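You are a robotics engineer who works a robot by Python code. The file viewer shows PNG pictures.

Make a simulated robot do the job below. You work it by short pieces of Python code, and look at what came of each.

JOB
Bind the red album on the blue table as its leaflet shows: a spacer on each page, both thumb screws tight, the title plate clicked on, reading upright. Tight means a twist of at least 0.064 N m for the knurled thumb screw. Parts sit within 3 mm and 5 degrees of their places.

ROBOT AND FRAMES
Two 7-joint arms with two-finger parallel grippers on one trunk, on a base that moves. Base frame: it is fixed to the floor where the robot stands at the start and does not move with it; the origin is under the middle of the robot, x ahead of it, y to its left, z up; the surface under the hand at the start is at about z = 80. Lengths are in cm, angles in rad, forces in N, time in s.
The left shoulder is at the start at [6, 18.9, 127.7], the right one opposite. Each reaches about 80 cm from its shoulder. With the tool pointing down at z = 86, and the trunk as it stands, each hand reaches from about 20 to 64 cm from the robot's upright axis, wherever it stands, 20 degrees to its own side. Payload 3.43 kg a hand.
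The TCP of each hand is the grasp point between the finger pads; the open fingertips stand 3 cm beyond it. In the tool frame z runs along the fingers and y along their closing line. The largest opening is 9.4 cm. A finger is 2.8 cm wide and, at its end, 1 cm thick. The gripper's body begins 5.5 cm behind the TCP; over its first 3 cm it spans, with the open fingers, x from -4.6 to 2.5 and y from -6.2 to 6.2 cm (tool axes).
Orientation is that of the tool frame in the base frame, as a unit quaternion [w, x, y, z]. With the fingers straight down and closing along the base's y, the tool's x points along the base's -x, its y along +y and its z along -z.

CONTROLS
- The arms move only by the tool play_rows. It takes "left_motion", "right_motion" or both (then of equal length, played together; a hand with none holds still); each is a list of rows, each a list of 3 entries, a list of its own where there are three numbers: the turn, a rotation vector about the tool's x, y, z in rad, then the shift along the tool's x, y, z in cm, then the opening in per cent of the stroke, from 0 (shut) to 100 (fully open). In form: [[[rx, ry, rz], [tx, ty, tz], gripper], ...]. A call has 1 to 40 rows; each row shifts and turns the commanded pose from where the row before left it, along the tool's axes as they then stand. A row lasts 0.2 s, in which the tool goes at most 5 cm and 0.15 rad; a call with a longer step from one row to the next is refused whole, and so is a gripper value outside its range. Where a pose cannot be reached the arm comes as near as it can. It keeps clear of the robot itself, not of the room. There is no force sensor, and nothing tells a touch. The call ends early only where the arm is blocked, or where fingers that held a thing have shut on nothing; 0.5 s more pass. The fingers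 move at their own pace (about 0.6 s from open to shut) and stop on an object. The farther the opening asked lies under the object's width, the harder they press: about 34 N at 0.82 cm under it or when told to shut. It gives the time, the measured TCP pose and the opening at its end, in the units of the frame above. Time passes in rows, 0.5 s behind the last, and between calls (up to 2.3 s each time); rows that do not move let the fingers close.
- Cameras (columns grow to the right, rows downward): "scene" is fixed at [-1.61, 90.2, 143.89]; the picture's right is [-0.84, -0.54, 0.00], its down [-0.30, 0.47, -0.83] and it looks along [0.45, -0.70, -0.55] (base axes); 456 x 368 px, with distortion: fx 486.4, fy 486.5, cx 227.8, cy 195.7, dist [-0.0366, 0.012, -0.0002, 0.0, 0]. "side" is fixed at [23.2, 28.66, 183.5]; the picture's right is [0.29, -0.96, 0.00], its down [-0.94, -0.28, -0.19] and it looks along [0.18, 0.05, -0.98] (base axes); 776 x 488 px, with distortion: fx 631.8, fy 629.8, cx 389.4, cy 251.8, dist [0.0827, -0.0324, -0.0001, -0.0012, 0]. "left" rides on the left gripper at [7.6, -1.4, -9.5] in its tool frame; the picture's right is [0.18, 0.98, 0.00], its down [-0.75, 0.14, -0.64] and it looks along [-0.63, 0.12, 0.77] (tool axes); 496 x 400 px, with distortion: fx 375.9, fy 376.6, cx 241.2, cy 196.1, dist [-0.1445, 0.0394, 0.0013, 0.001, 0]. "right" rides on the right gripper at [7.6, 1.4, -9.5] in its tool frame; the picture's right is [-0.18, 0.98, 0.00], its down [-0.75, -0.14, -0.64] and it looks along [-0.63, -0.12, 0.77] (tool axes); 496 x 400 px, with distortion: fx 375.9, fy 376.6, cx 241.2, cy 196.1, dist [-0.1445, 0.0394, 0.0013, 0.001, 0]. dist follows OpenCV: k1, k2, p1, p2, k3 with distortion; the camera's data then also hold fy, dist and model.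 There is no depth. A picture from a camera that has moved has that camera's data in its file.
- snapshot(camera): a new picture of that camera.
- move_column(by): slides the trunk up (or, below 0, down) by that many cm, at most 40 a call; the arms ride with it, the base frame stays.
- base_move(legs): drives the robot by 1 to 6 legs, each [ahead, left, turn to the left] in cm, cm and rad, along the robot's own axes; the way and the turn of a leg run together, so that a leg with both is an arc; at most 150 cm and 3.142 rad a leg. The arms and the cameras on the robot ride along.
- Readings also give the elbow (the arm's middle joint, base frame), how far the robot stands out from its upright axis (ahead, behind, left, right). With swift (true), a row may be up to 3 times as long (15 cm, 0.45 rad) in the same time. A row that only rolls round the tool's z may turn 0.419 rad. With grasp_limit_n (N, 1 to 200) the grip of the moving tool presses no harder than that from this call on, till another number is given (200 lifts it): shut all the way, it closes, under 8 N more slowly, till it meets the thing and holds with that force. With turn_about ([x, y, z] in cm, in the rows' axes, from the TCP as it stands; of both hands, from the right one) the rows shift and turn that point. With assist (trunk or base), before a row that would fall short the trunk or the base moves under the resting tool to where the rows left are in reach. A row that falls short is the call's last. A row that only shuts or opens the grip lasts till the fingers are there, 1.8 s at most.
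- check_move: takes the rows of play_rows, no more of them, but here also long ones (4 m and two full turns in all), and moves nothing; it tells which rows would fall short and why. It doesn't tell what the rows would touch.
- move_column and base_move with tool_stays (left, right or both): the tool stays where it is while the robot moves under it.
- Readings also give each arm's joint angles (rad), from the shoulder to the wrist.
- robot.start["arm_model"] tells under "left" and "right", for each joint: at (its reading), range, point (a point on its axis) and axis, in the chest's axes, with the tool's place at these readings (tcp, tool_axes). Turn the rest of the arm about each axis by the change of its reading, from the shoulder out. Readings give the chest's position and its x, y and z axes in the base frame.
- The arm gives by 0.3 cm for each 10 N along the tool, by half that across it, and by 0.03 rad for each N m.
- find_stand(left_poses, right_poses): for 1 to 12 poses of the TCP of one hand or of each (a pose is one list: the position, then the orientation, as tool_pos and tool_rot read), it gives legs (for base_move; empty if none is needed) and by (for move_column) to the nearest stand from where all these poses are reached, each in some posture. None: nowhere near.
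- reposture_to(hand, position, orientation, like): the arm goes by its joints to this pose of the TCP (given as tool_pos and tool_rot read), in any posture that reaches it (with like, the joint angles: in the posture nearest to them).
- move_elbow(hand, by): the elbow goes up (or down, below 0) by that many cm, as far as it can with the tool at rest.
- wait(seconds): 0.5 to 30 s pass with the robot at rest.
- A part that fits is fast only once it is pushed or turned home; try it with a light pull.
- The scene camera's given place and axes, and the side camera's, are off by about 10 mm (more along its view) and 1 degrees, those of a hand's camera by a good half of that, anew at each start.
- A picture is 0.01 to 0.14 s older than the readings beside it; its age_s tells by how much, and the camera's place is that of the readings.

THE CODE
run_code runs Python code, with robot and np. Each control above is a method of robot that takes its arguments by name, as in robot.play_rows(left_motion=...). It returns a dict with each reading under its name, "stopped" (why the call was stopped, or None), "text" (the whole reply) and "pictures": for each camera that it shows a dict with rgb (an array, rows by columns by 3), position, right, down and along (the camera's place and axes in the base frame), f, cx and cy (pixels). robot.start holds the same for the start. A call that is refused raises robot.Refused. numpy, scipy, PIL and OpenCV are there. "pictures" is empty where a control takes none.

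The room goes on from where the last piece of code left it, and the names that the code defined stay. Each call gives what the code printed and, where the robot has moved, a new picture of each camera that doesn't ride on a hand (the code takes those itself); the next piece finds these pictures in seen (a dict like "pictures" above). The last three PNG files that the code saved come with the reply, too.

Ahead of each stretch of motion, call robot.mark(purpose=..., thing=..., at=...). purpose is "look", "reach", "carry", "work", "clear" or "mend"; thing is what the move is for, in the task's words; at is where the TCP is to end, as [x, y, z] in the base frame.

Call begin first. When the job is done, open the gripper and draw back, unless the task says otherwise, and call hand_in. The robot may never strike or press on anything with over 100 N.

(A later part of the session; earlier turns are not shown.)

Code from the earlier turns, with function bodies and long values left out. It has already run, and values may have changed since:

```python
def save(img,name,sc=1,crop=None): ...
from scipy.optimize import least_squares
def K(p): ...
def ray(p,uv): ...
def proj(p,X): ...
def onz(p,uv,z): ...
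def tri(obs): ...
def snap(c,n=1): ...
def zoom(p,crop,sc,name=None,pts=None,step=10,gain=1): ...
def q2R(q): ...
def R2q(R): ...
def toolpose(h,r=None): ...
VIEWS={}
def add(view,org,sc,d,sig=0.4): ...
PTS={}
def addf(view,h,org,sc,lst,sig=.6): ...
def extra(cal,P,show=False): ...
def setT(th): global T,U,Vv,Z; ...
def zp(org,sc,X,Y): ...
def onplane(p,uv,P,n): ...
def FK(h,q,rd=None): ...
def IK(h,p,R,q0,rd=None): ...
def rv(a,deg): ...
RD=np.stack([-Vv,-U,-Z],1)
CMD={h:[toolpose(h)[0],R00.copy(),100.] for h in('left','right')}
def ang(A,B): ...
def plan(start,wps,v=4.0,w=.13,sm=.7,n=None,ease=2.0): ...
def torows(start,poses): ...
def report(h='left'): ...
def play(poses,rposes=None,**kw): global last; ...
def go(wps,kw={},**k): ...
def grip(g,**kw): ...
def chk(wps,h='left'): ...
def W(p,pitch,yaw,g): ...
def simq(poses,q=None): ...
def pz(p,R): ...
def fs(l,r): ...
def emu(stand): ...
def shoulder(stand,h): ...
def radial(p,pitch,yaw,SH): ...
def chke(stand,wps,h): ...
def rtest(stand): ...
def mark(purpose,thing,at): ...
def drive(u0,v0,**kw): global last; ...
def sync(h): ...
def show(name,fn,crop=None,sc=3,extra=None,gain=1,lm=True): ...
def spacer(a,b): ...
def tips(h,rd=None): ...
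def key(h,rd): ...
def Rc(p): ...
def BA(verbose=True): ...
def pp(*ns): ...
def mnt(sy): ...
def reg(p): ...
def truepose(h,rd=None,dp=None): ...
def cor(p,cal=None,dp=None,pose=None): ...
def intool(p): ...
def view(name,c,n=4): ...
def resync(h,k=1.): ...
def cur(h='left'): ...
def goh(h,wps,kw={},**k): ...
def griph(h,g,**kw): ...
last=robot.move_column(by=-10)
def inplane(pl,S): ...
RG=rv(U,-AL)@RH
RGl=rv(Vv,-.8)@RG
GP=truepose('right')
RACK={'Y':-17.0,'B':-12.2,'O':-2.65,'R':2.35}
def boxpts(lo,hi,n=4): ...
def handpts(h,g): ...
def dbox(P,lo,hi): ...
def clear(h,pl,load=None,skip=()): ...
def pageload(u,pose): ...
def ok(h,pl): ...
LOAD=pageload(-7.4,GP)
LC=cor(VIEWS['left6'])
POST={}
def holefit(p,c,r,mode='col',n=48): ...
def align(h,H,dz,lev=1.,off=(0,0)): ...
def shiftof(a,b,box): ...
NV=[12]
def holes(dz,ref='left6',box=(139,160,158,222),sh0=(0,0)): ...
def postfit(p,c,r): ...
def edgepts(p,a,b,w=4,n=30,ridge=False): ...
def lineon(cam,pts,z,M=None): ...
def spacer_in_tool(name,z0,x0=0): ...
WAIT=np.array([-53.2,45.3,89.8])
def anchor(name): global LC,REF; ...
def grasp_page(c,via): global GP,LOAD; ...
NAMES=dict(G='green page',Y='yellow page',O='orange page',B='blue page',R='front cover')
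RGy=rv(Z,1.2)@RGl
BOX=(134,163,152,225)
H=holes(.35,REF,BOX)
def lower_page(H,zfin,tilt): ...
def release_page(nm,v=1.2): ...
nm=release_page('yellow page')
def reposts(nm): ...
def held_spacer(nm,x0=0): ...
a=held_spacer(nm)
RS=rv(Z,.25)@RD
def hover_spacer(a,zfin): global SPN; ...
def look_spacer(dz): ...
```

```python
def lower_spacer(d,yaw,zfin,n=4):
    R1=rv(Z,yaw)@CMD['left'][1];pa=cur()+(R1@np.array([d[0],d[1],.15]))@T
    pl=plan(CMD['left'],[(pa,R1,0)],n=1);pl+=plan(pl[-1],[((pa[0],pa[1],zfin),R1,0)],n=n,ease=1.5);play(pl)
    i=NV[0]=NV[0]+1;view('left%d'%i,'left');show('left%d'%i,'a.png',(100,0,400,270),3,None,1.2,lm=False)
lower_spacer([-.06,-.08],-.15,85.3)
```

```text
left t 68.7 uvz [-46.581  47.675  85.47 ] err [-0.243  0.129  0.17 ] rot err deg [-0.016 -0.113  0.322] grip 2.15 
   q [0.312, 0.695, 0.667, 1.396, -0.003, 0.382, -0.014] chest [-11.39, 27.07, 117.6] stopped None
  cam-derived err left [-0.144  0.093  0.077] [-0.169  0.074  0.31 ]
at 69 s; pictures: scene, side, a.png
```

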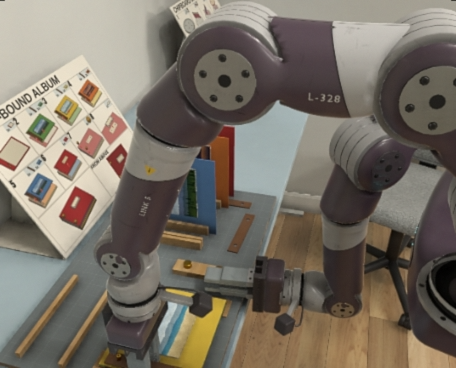

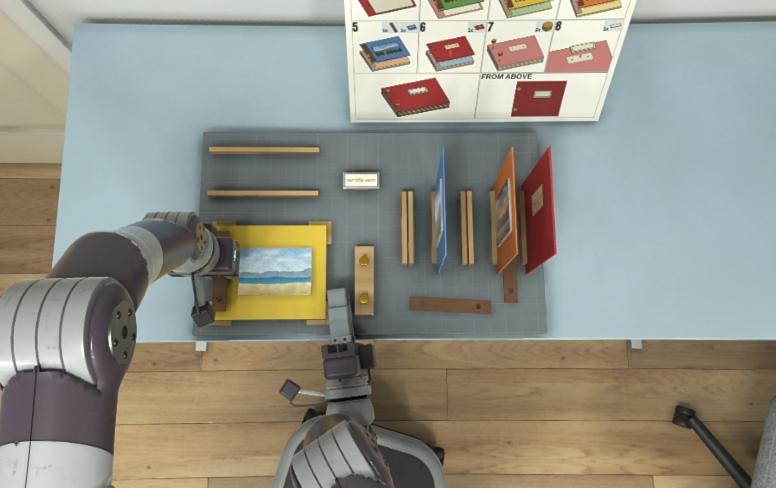

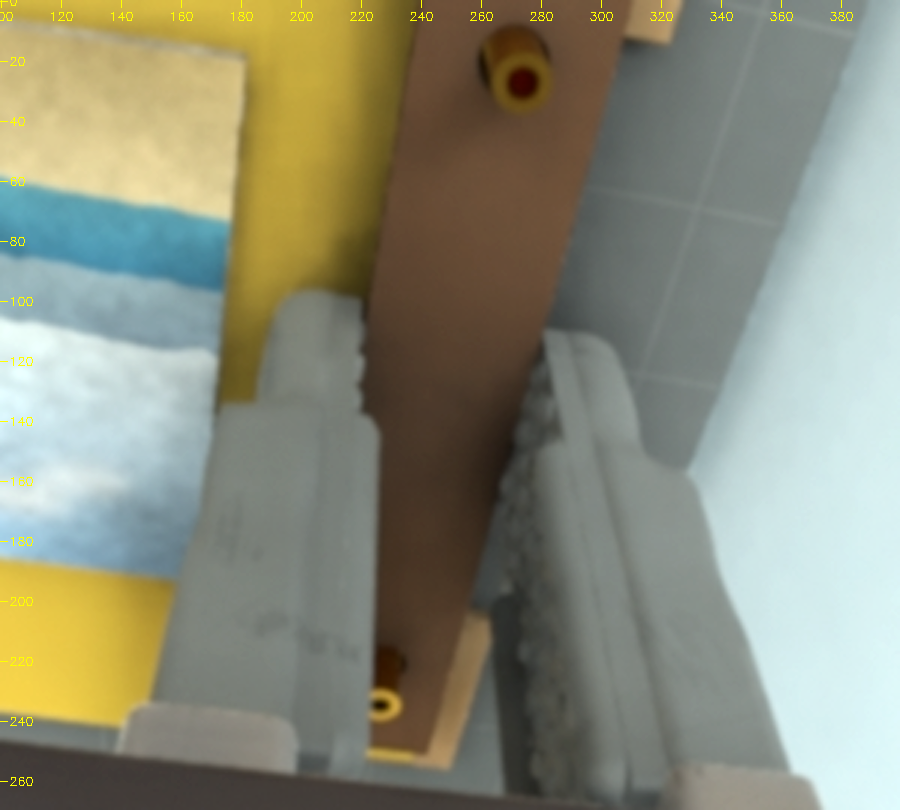

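```python
cC,yC=spacer('C1','C2');print(cC,yC);RC=rv(Z,90+yC)@RD
gC=cC+1.2*np.array([np.cos(np.radians(yC)),np.sin(np.radians(yC)),0])+[.18,-.08,0]
p1=cur();R1=CMD['left'][1]
st=[CMD['left'][0],R1,30]
pl=[st]+plan(st,[(p1+[0,0,4],R1,30),((-36,43,95),rv(Z,25)@RD,36),((-20,39,95),rv(Z,70)@RD,36),((gC[0],40,92),RC,36),((gC[0],gC[1],86),RC,36)],v=3.5)
r=clear('left',pl);ok('left',pl)
print(last['right_elbow']@T)
```

```text
[-10.088  41.992  81.21 ] -3.1329614965625776
19 {'B': (0.92, 18), 'O': (2.03, 18), 'R': (2.3, 18), 'table': (1.8, 0), 'mat': (1.2, 0), 'screws': (8.74, 12), 'plate': (18.99, 6), 'other': (3.15, 10)}
every row is in reach
[-25.022  20.305 111.58 ]
at 69 s; pictures: scene, side
```

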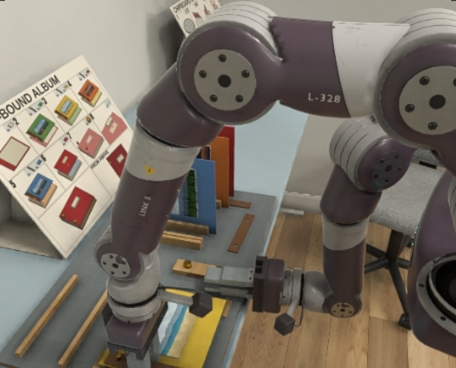

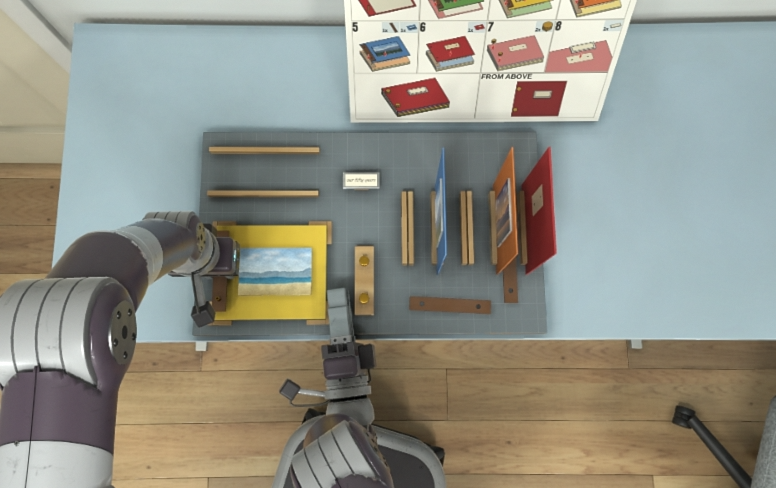

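```python
mark('reach','spacer',(gC[0],gC[1],84.2))
play(pl)
view('left30','left');show('left30','a.png',(100,0,400,270),4,None,1.2)
a,b=spacer_in_tool('left30',4.8,-1.2)
```

```text
left t 73.7 uvz [-8.958 41.916 85.97 ] err [-0.248  0.07  -0.03 ] rot err deg [0.187 0.132 0.019] grip 3.44 
   q [-0.532, 1.012, 0.417, 1.002, -0.009, 0.709, 2.342] chest [-11.41, 27.04, 117.62] stopped None
  cam-derived err left [-0.164  0.054  0.045] [ 0.228 -0.007 -0.018]
[260.689  40.452] (19.436254501342773, 20.711807250976562)
[225.204 210.649] (10.208388328552246, 14.103184700012207)
holes in tool [3.175 0.112 4.879] [-5.825  0.111  4.879]
at 74 s; pictures: scene, side, a.png
```

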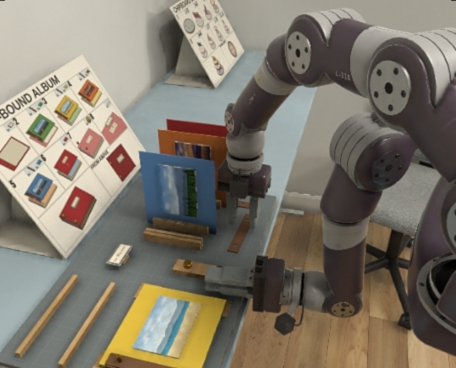

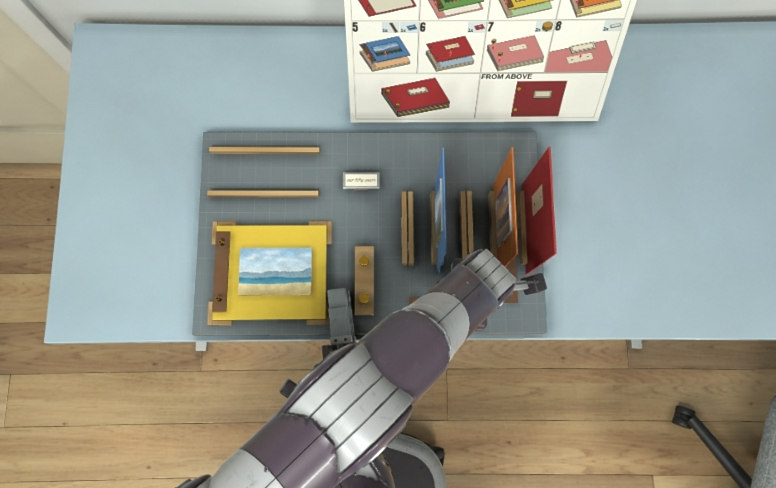

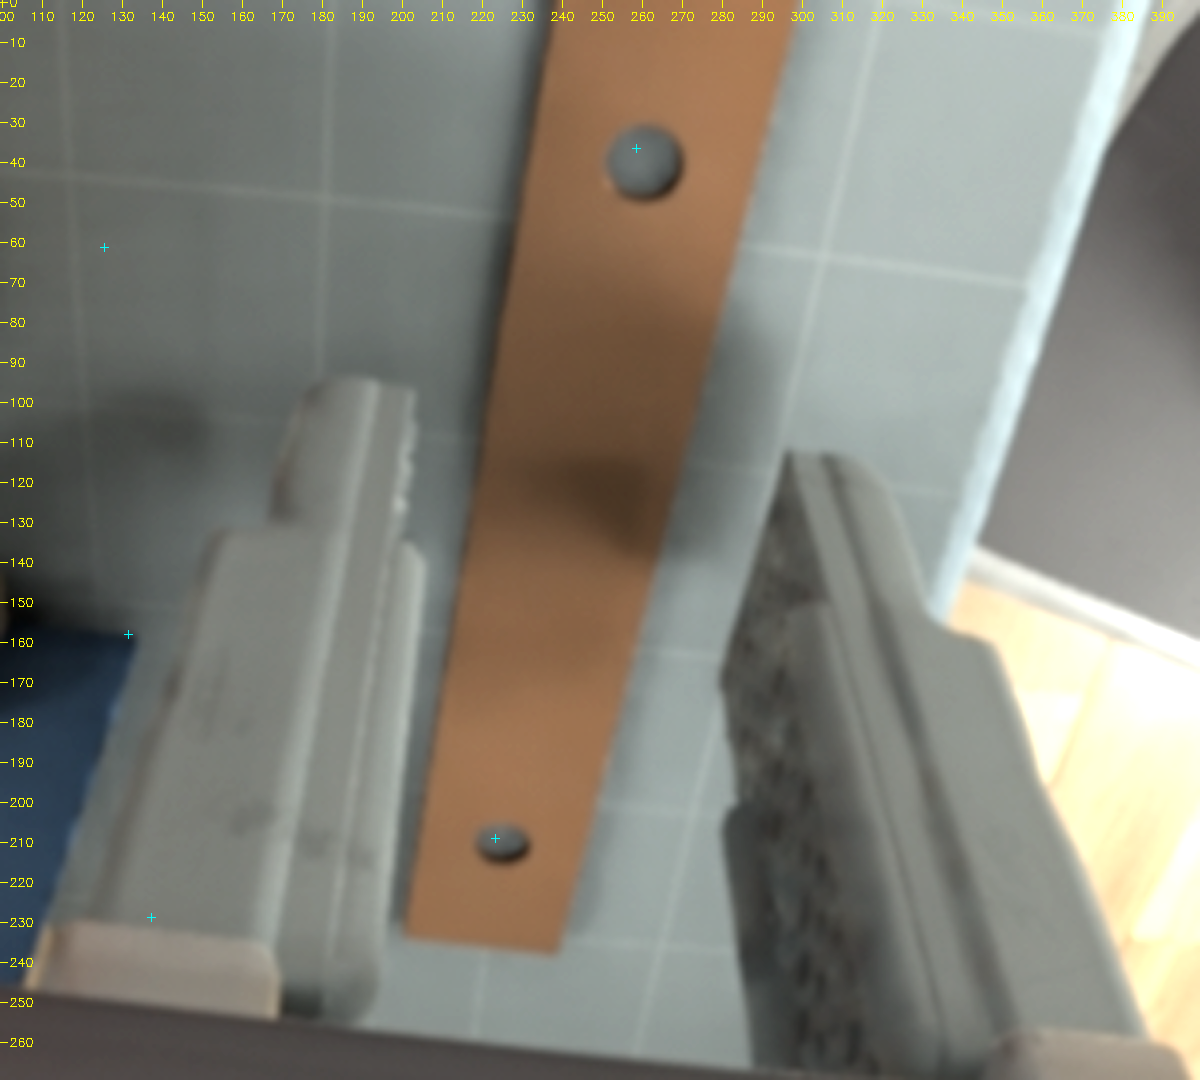

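```python
p1=cur()+(CMD['left'][1]@np.array([-.15,.08,2.0]))@T
pl=plan(CMD['left'],[(p1,RC,33)],n=3);pl+=[pl[-1],[pl[-1][0],pl[-1][1],0]]
play(pl)
view('left31','left');show('left31','a.png',(100,0,400,270),4,None,1.2,lm=False)
SPL=boxpts((-7.7,-1.1,3),(5.4,1.1,3.3),5)
pl=plan(CMD['left'],[(p1+[0,-.3,3],RC,0),((-10,39.5,92),RC,0),((-22,39,96),rv(Z,75)@RD,0),((-40,43,95),rv(Z,20)@RD,0),(WAIT,RD,0)],v=3.3)
r=clear('left',pl,SPL);ok('left',pl)
```

```text
left t 75.8 uvz [-8.897 41.982 84.17 ] err [-0.033  0.207  0.17 ] rot err deg [ 0.066 -0.094 -0.142] grip 2.12 
   q [-0.531, 1.065, 0.414, 0.97, -0.002, 0.691, 2.334] chest [-11.51, 26.9, 117.75] stopped None
  cam-derived err left [-0.22   0.225  0.153] [ 0.053 -0.139 -0.025]
21 {'B': (0.79, 0), 'O': (2.16, 0), 'R': (2.43, 0), 'table': (0.79, 0), 'mat': (0.19, 0), 'screws': (5.25, 1), 'plate': (18.38, 0), 'other': (3.41, 10)}
every row is in reach
at 76 s; pictures: scene, side, a.png
```

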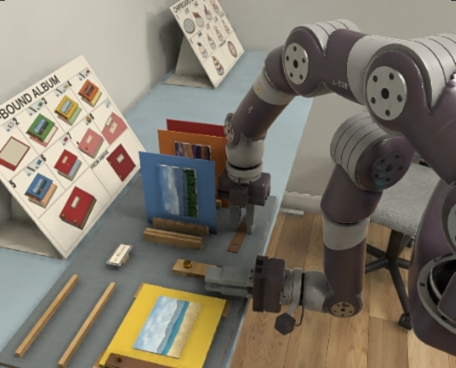

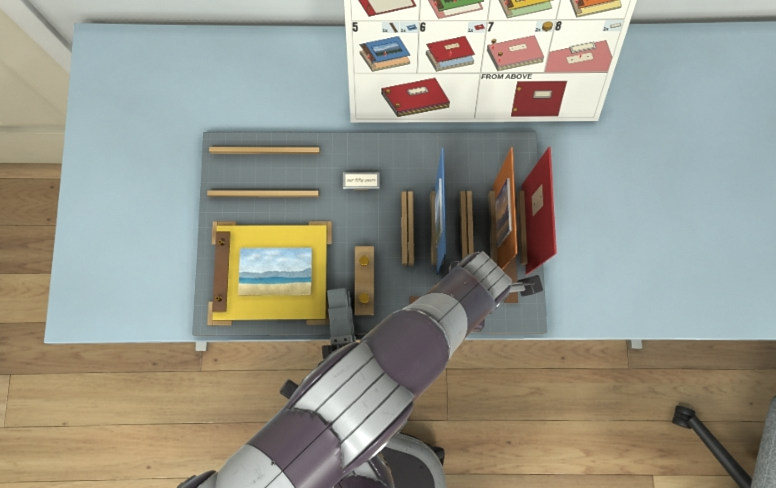

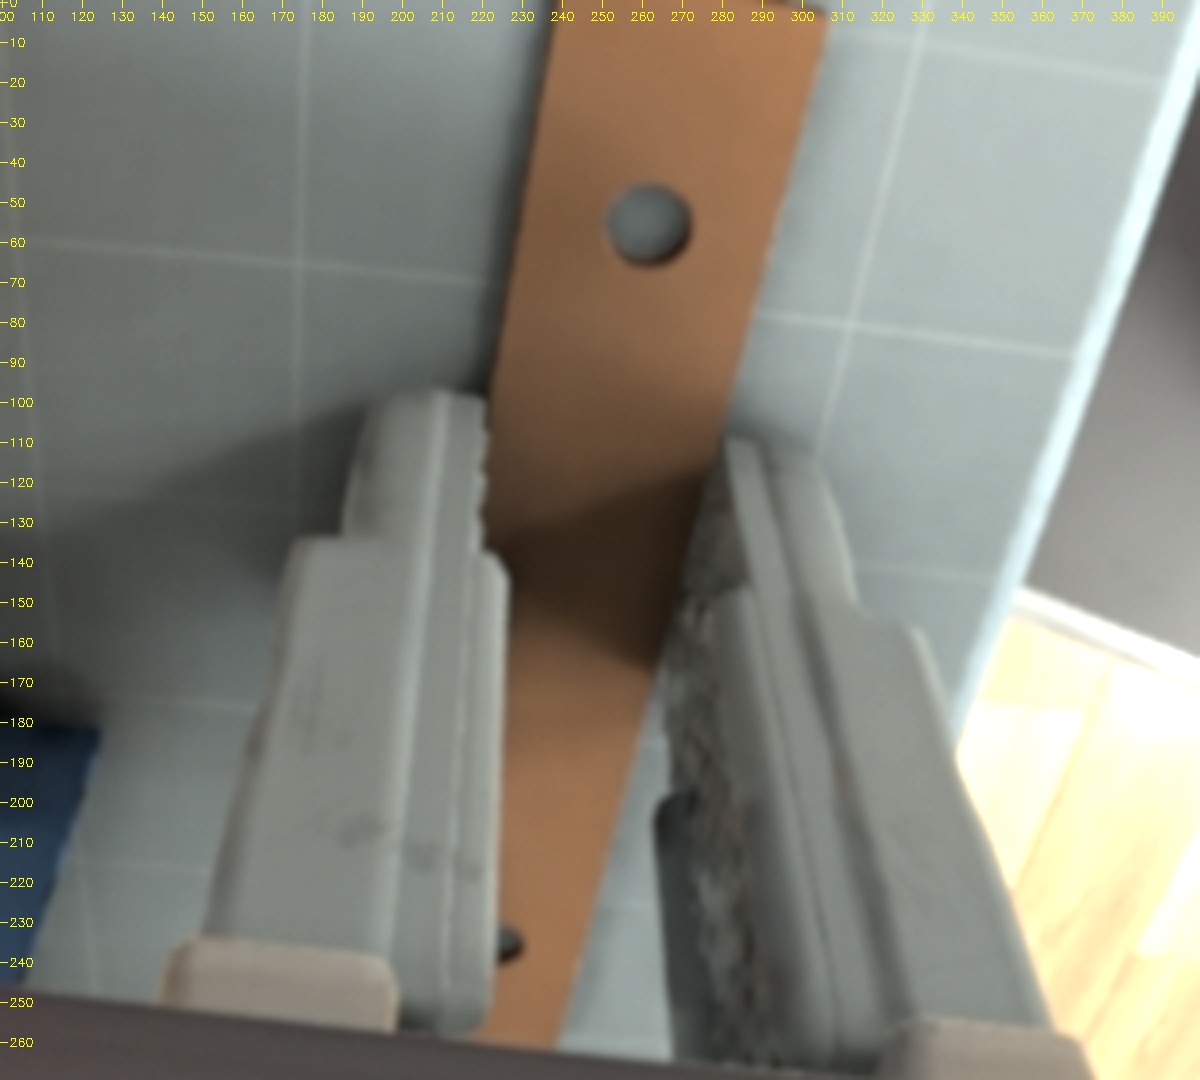

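```python
mark('carry','spacer',WAIT)
play(pl)
view('left32','left');anchor('left32');show('left32','a.png',(0,0,400,270),4,[POST['n'],POST['f']],1.1,lm=False);NV[0]=33
```

```text
left t 81.0 uvz [-53.329  45.481  89.9  ] err [-0.129  0.181  0.1  ] rot err deg [ 0.113 -0.017 -0.162] grip 2.12 
   q [0.492, 0.534, 0.667, 1.52, 0.002, 0.415, -0.208] chest [-11.46, 27.04, 117.52] stopped None
  cam-derived err left [-0.088  0.223 -0.076] [ 0.113 -0.096 -0.116]
posts px [array([93.393, 22.092]), array([102.96 , 186.656])] dp [ 0.074 -0.074  0.062] [-0.015 -0.02   0.056] [-0.035 -0.016  0.038  0.015]
at 81 s; pictures: scene, side, a.png
```

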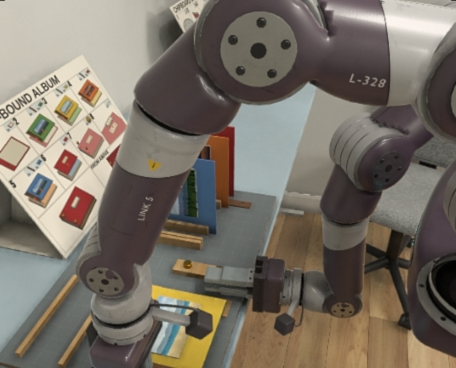

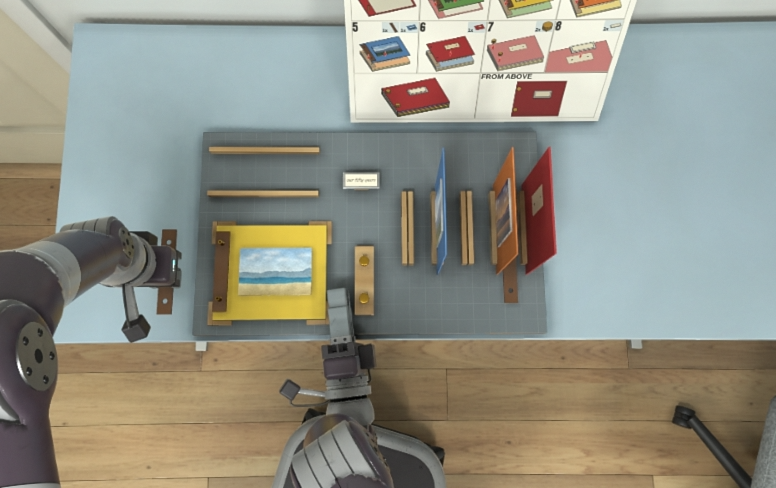

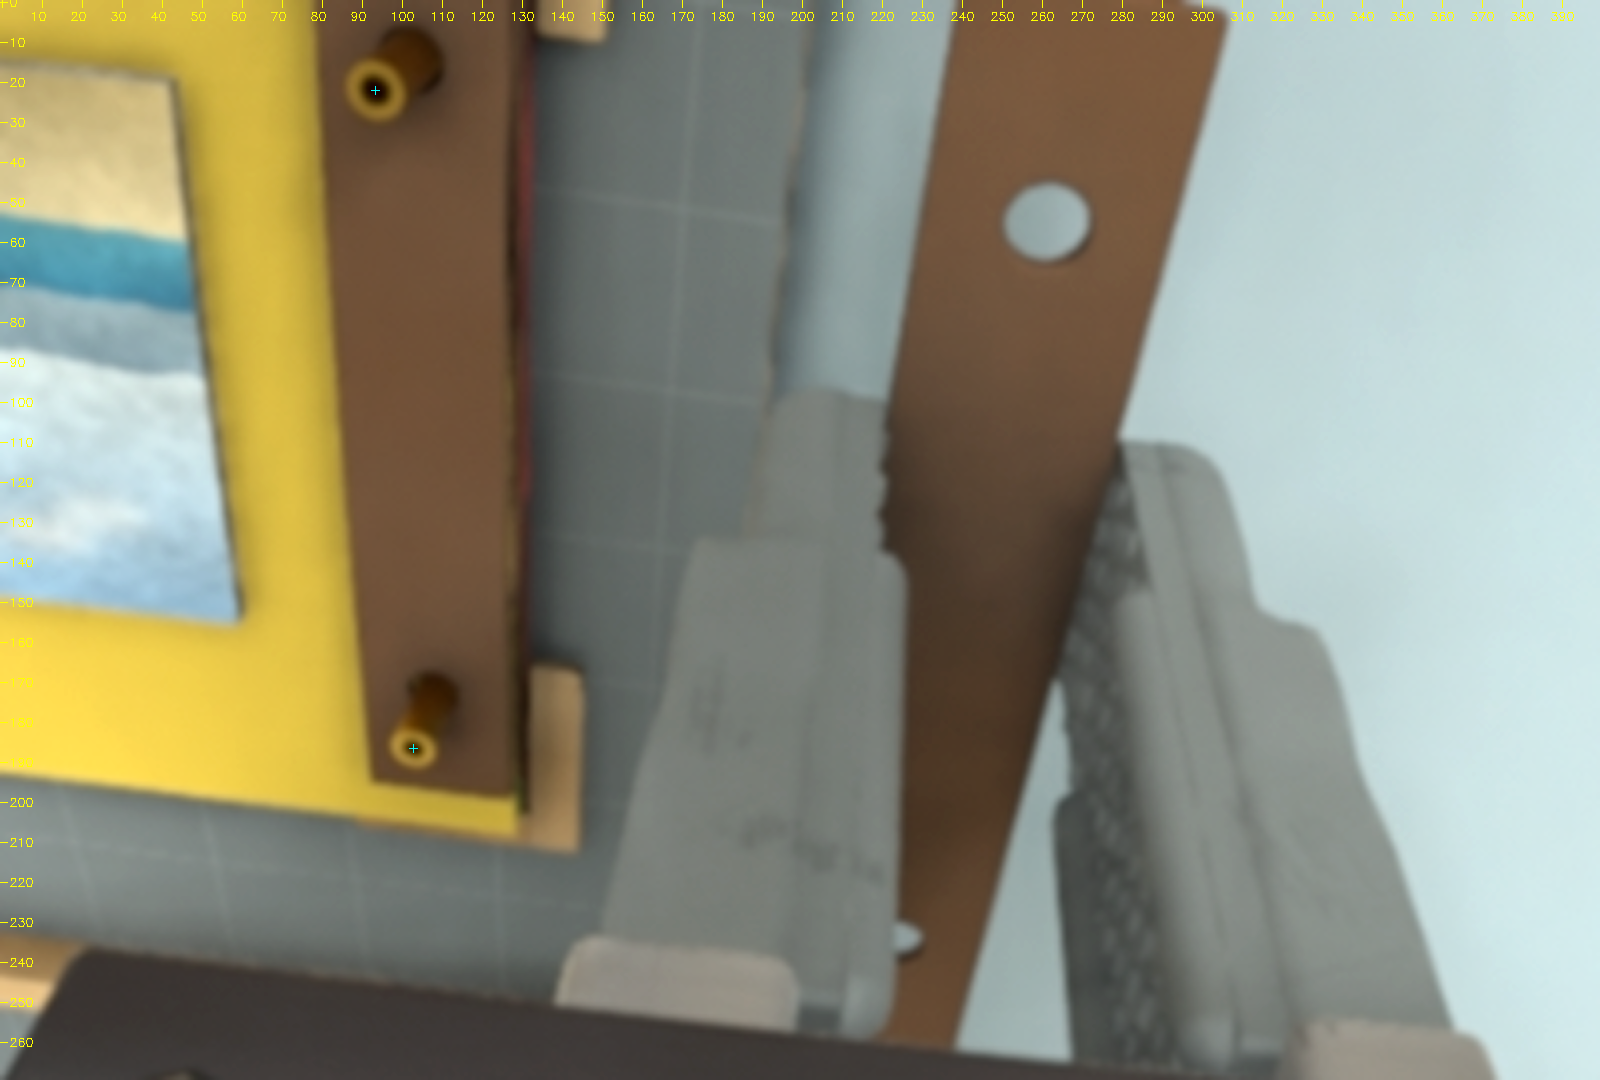

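```python
grasp_page('O',[((-26.5,39.4,89),rv(Vv,70)@RG,16),((-8,39.5,96),rv(Vv,10)@RG,22)])
```

```text
16 {'B': (3.99, 10), 'O': (0.1, 13), 'R': (2.06, 14), 'table': (0.7, 0), 'mat': (1.18, 0), 'screws': (0.46, 0), 'plate': (16.73, 0), 'other': (16.65, 1)}
every row is in reach
Traceback (most recent call last):
  File "code60", line 2, in <module>
    grasp_page('O',[((-26.5,39.4,89),rv(Vv,70)@RG,16),((-8,39.5,96),rv(Vv,10)@RG,22)])
    ~~~~~~~~~~^^^^^^^^^^^^^^^^^^^^^^^^^^^^^^^^^^^^^^^^^^^^^^^^^^^^^^^^^^^^^^^^^^^^^^^^
  File "code49", line 13, in grasp_page
    r=clear('right',pl);ok('right',pl);assert min(x[0] for x in r.values())>.25
                                              ^^^^^^^^^^^^^^^^^^^^^^^^^^^^^^^^^
AssertionError
at 81 s; pictures: scene, side
```

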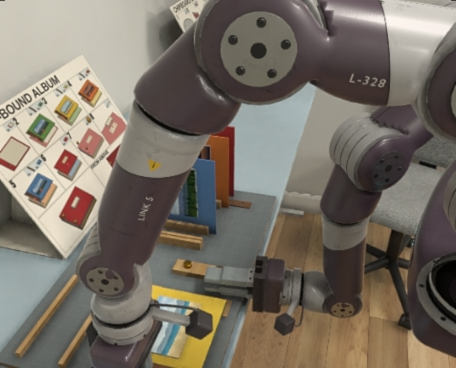

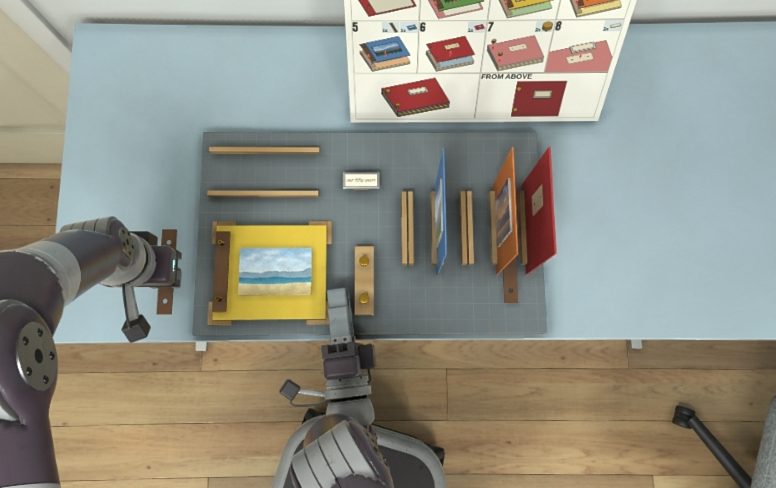

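```python
def grasp_page(c,via,yaw=.6):
    global GP,LOAD
    g=PTS[c+'tn']@T;pg=np.array([g[0]+.1,46.88+1.2,96.92]);Rg=rv(Z,yaw)@RGl
    pl=plan(CMD['right'],via+[((pg[0],41.5,97.5),Rg,27),(pg,Rg,20)],v=3.5,sm=.5)
    r=clear('right',pl);ok('right',pl);assert min(x[0] for x in r.values())>.25
    mark('reach',NAMES[c],pg)
    play(None,pl+[pl[-1],[pl[-1][0],pl[-1][1],0]])
    i=NV[0]=NV[0]+1;view('right%d'%i,'right');show('right%d'%i,'a.png',(100,0,400,280),3,gain=1.5,lm=False)
    GP=truepose('right');LOAD=pageload(RACK[c],GP);print(GP[0]@T)
grasp_page('O',[((-27,39.4,89),rv(Vv,70)@RG,16),((-6,39,96),rv(Vv,10)@RG,24)])
```

```text
16 {'B': (4.36, 7), 'O': (0.44, 15), 'R': (2.02, 14), 'table': (0.69, 0), 'mat': (1.18, 0), 'screws': (0.53, 0), 'plate': (16.73, 0), 'other': (16.45, 1)}
every row is in reach
right t 85.4 uvz [-2.731 48.209 97.04 ] err [-0.015  0.129  0.12 ] rot err deg [ 0.133 -0.015  0.355] grip 0.59 
   q [-0.066, 0.857, 0.609, 1.681, -0.239, -1.477, -0.016] chest [-11.41, 26.94, 117.61] stopped None
  cam-derived err right [-0.098  0.026  0.101] [0.064 0.055 0.507]
[-2.772 48.158 97.031]
at 85 s; pictures: scene, side, a.png
```

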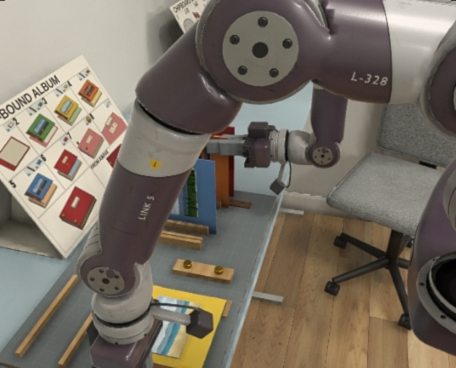

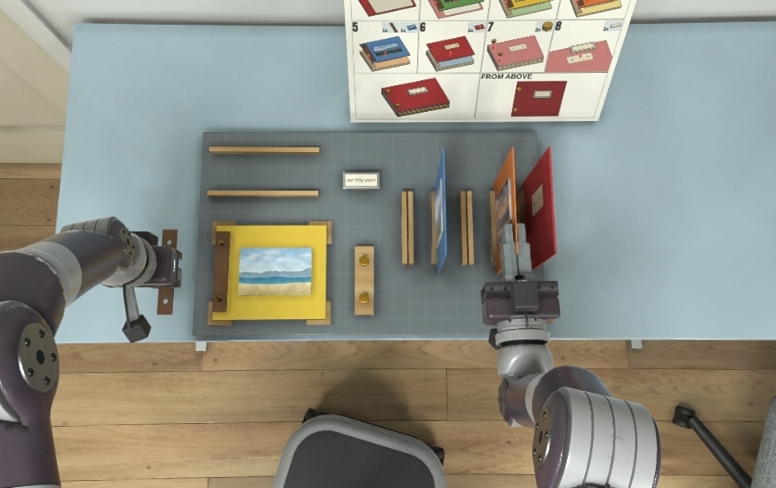

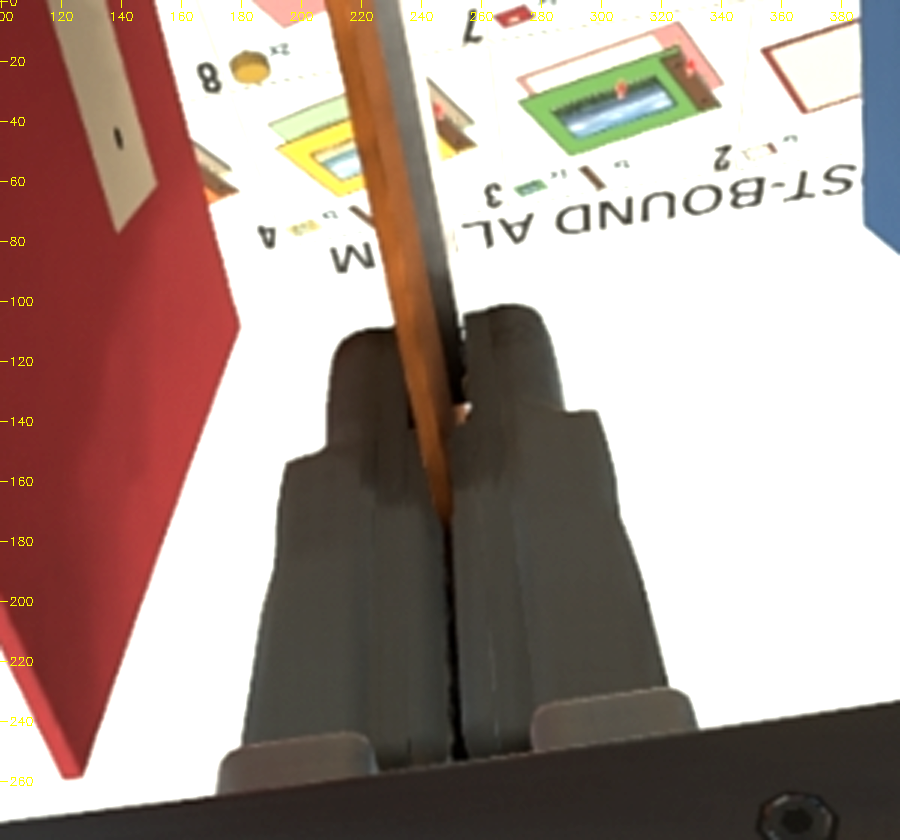

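```python
RP=rv(Z,.08)@rv(U,1.1)@rv(Vv,83.5)@RG;HOV=np.array([-31.9,41.25,86.2])
p1=cur('right');del RACK['O']
pl=plan(CMD['right'],[(p1+[-.08,0,1],RGy,0),(p1+[-.12,0,5],RGy,0),((-3,47.5,112),rv(Vv,8)@RG,0),((-4,47,116),rv(Vv,28)@RG,0),((-15,45,111),rv(Vv,62)@RG,0),((-27,42,98),rv(Vv,82)@RG,0),(HOV+[.3,0,2.5],RP,0),(HOV,RP,0)],v=3.4,w=.12,sm=.5)
r=clear('right',pl,LOAD);ok('right',pl)
assert min(r[k][0] for k in r if k not in('mat','table'))>1.5
mark('carry','orange page',HOV-[0,0,1.5])
play(None,pl)
BOX=(135,160,153,222)
H=holes(.7,REF,BOX)
```

```text
24 {'B': (2.29, 7), 'R': (2.71, 0), 'table': (0.98, 0), 'mat': (0.38, 0), 'screws': (4.99, 22), 'plate': (7.6, 23), 'other': (3.66, 22)}
every row is in reach
right t 90.6 uvz [-31.852  41.218  86.33 ] err [ 0.048 -0.032  0.13 ] rot err deg [-0.131 -0.384  0.014] grip 0.55 
   q [-0.997, 1.304, 0.592, 1.3, 0.604, -1.621, 1.482] chest [-11.49, 27.12, 117.68] stopped None
  cam-derived err left [0.005 0.21  0.162] [ 0.074 -0.058 -0.032]
view 34 shift [ 1.352 -0.049] 0.9622338842150787
n hole-post [0.019 0.112 0.678] [array([-0. , -0.1]), array([-0., -0.])] [15.7 18.2] [4.  4.6]
f hole-post [0.086 0.091 0.695] [array([0.1, 0.1]), array([0., 0.])] [ 9.1 12.9] [4.  4.3]
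dist 8.96316645263789
at 91 s; pictures: scene, side, a.png
```

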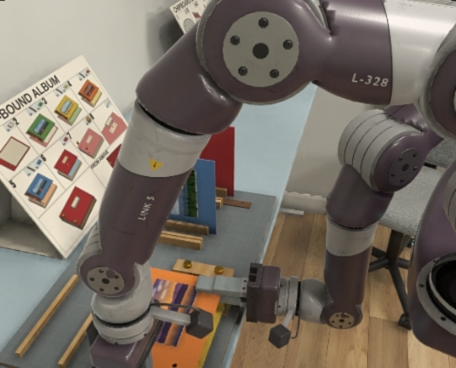

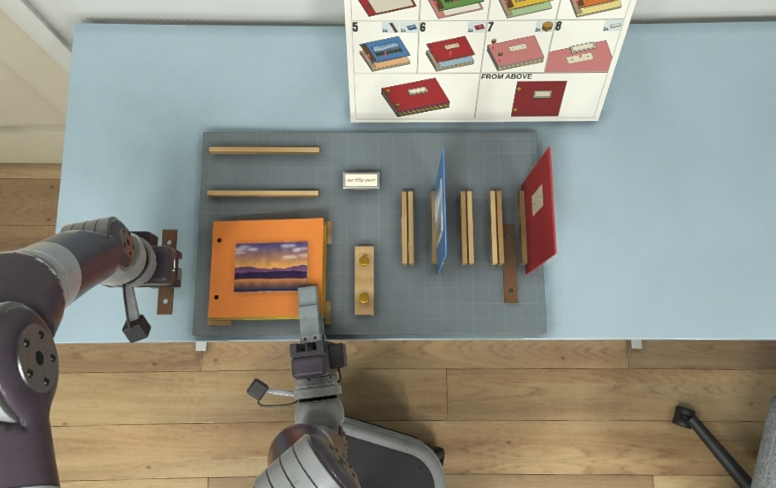

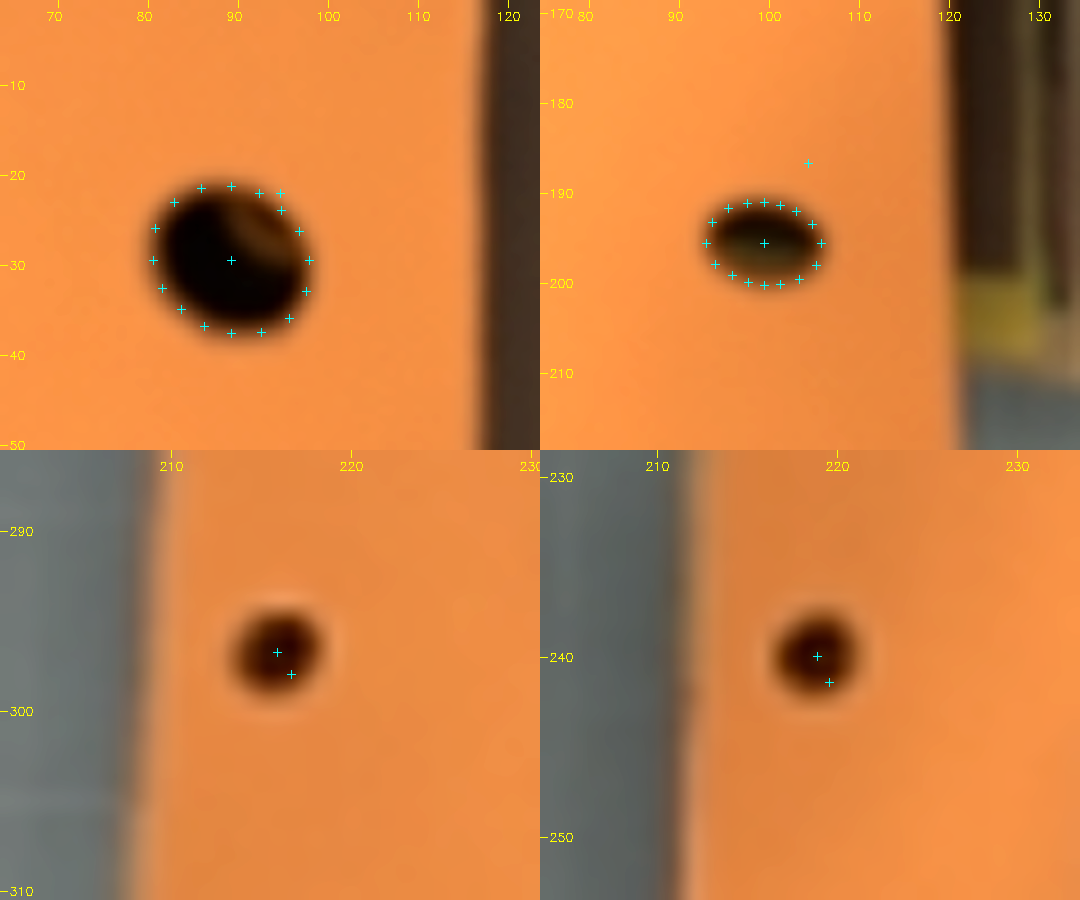

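```python
p1,R1=align('right',H,.3,lev=0)
goh('right',[(p1,R1,0)],n=2)
H=holes(.35,REF,BOX)
e=max(np.linalg.norm((H[k]-POST[k])[:2]) for k in 'nf');print(e)
if e<.085: lower_page(H,84.6,.3)
```

```text
shift [-0.052 -0.102 -0.386] turn [-0.    -0.     0.429]
right t 91.4 uvz [-31.909  41.412  85.95 ] err [-0.004  0.155  0.136] rot err deg [-0.178 -0.097 -0.123] grip 0.55 
   q [-0.99, 1.319, 0.588, 1.285, 0.59, -1.621, 1.484] chest [-11.49, 27.12, 117.68] stopped None
  cam-derived err left [-0.001  0.222  0.161] [ 0.065 -0.064 -0.032]
view 35 shift [ 1.297 -0.003] 0.9431869285037595
n hole-post [0.002 0.129 0.345] [array([0. , 0.2]), array([0., 0.])] [15.2 18.3] [4.1 4.5]
f hole-post [0.014 0.115 0.312] [array([0.2, 0.2]), array([0.1, 0.1])] [ 9.  12.5] [4.1 4.4]
dist 8.970252147300274
0.1293385936032203
at 91 s; pictures: scene, side, a.png
```

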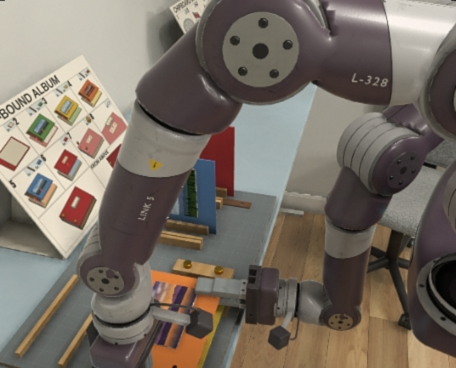

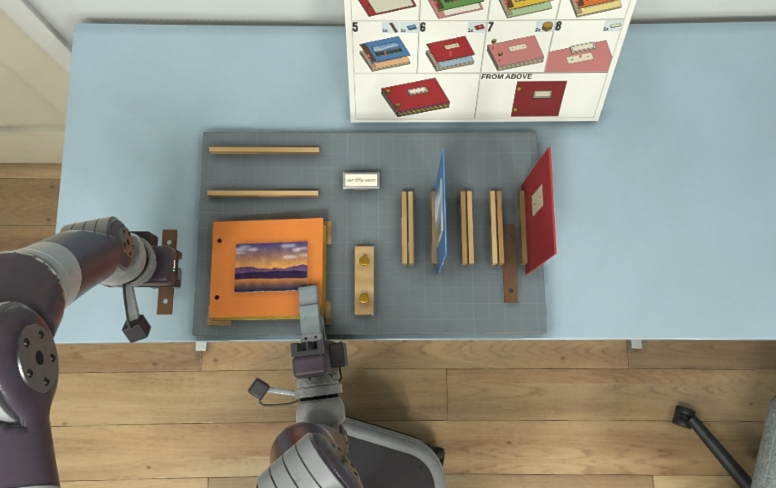

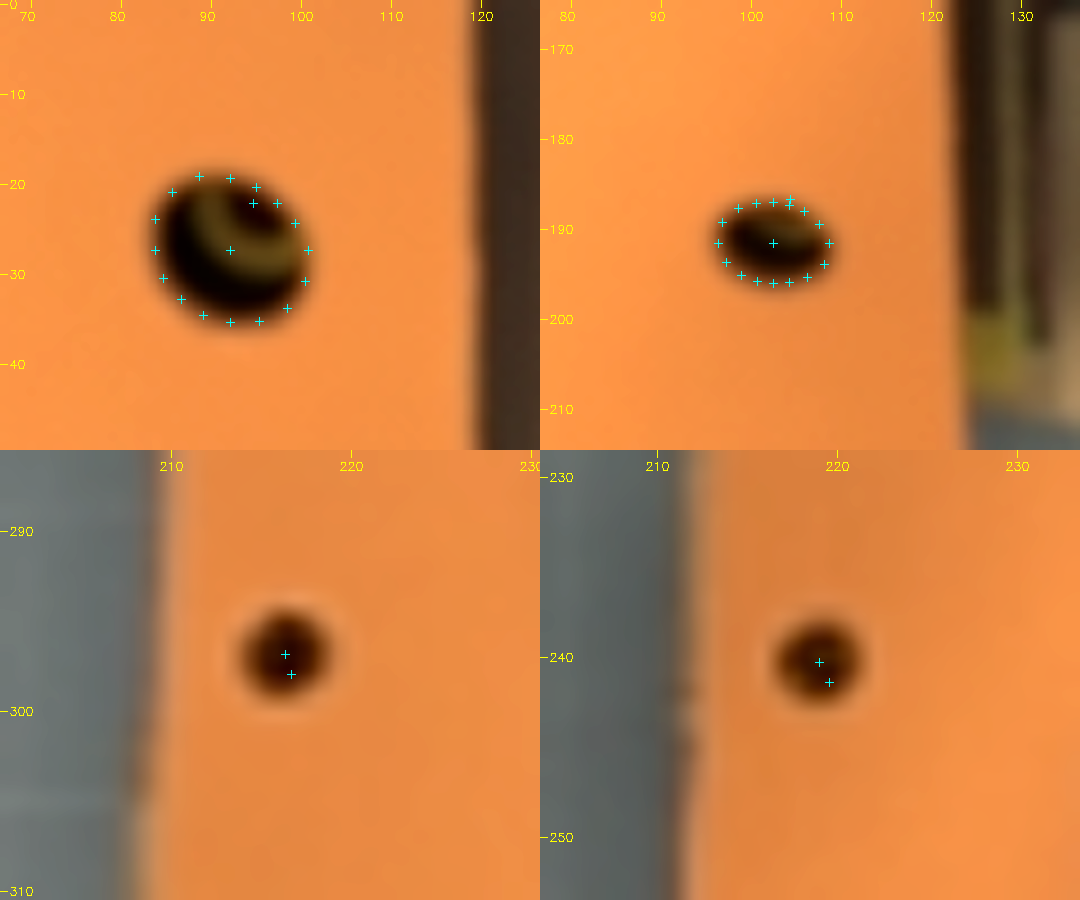

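```python
goh('right',[(cur('right')+[0,-.13,-.1],CMD['right'][1],0)],n=1)
H=holes(.25,REF,BOX)
e=max(np.linalg.norm((H[k]-POST[k])[:2]) for k in 'nf');print(e)
if e<.085: lower_page(H,84.6,.3)
```

```text
right t 91.9 uvz [-31.834  41.244  85.74 ] err [0.071 0.116 0.026] rot err deg [-0.181 -0.211 -0.237] grip 0.55 
   q [-0.993, 1.325, 0.588, 1.283, 0.595, -1.623, 1.485] chest [-11.5, 27.13, 117.68] stopped None
  cam-derived err left [-0.004  0.212  0.161] [ 0.065 -0.069 -0.034]
view 36 shift [1.064 0.065] 0.9621750485338681
n hole-post [ 0.001 -0.009  0.23 ] [array([-0.1, -0.3]), array([-0. , -0.1])] [15.2 18.9] [3.9 4.2]
f hole-post [ 0.023 -0.017  0.21 ] [array([0.1, 0.1]), array([0., 0.])] [ 8.5 14. ] [3.8 4.3]
dist 8.976088430670226
0.02914160435764946
right t 93.4 uvz [-31.736  41.256  84.72 ] err [0.191 0.116 0.12 ] rot err deg [-0.177  0.203 -0.123] grip 0.55 
   q [-0.993, 1.363, 0.581, 1.248, 0.593, -1.62, 1.484] chest [-11.5, 27.13, 117.68] stopped None
  cam-derived err left [-0.004  0.212  0.161] [ 0.065 -0.071 -0.032]
  cam-derived err right [0.079 0.046 0.135] [-0.102  0.211  0.008]
at 93 s; pictures: scene, side, a.png, b.png
```

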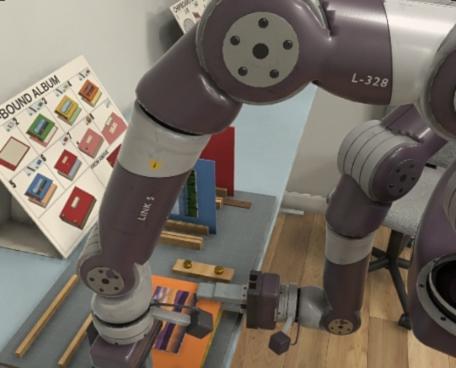

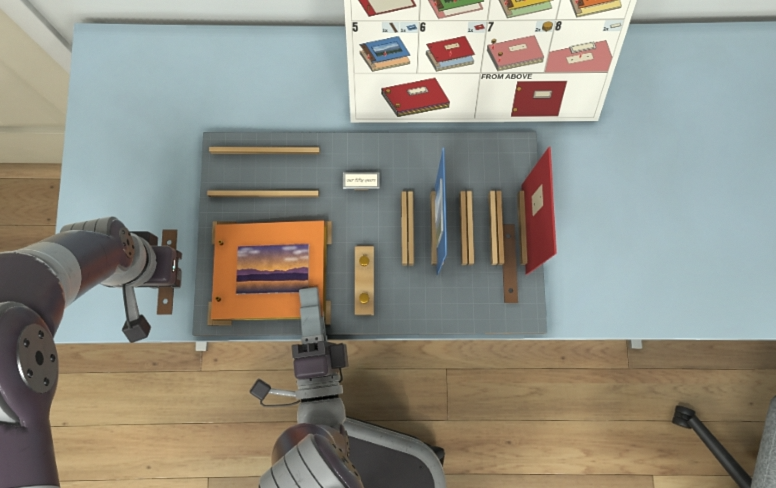

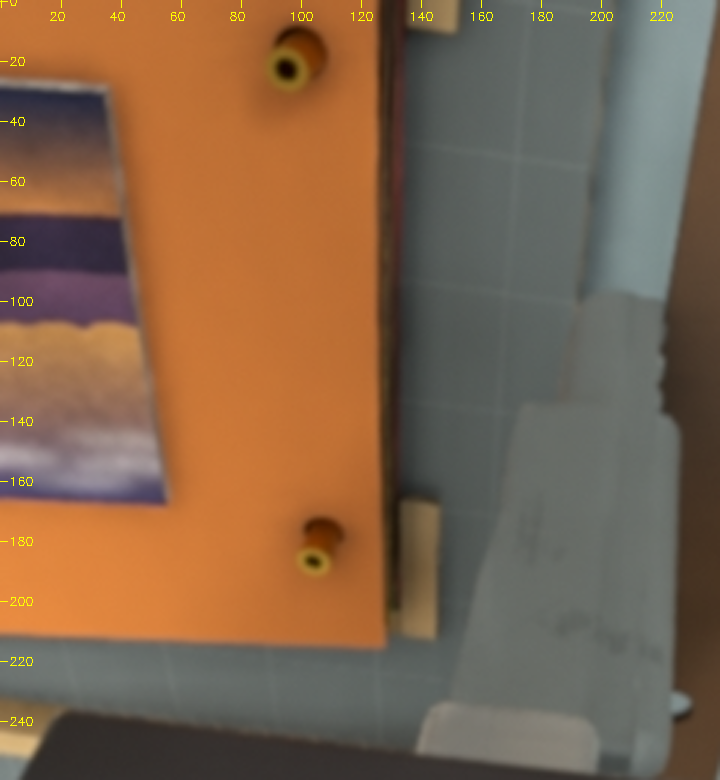

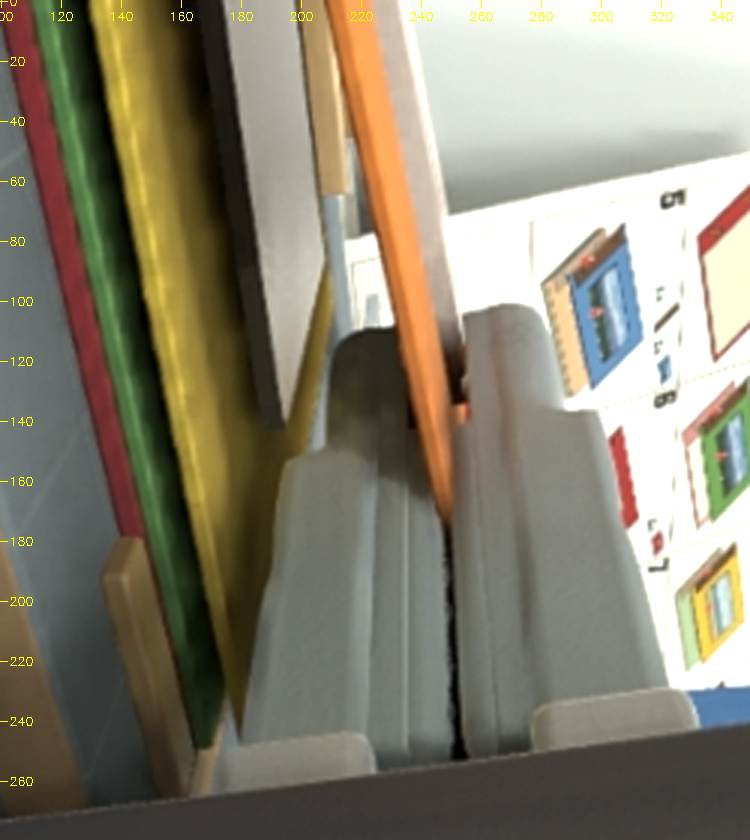

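```python
nm='left%d'%NV[0];reposts(nm)
l=VIEWS[nm];p=intool(l);c,ax,_=holefit(l,(261.5,55),11)
z=least_squares(lambda z:onz(p,c,z[0])[0]-onz(p,(223.5,234.6),z[0])[0]-9.0,[3.]).x[0];a=onz(p,c,z);print(c,ax,a)
print([lineon(p,edgepts(l,A,B),z) for A,B in[((236,10),(223,92)),((304,12),(281,102))]])
d=hover_spacer(a-[-.043,0,.044],86.4)
```

```text
[ 0.748 -0.032] 0.9725180631323523
n [95.008 22.643] [-46.479  43.013  83.526]
f [103.985 186.673] [-46.49   51.978  83.526]
[261.223  54.898] (18.369829177856445, 20.845338821411133) [3.215 0.026 3.091]
[(np.float64(-0.05), np.float64(-1.068), np.float64(0.0012)), (np.float64(-0.11), np.float64(1.135), np.float64(0.0014))]
left t 94.8 uvz [-46.591  46.488  87.44 ] err [-0.153  0.277  0.173] rot err deg [-0.081  0.243  0.172] grip 2.12 
   q [0.312, 0.595, 0.698, 1.461, -0.012, 0.386, -0.007] chest [-11.47, 27.11, 117.68] stopped None
  cam-derived err left [-0.23   0.197  0.021] [-0.186  0.22   0.292]
view 39 post-hole in tool [ 0.002 -0.023  0.6  ] [260.729  49.259] [260.106  49.097]
grid (np.float64(-0.3), np.float64(2.915), np.float64(0.0046))
mat (np.float64(-0.5), np.float64(4.133), np.float64(0.0039))
at 95 s; pictures: scene, side, a.png
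```

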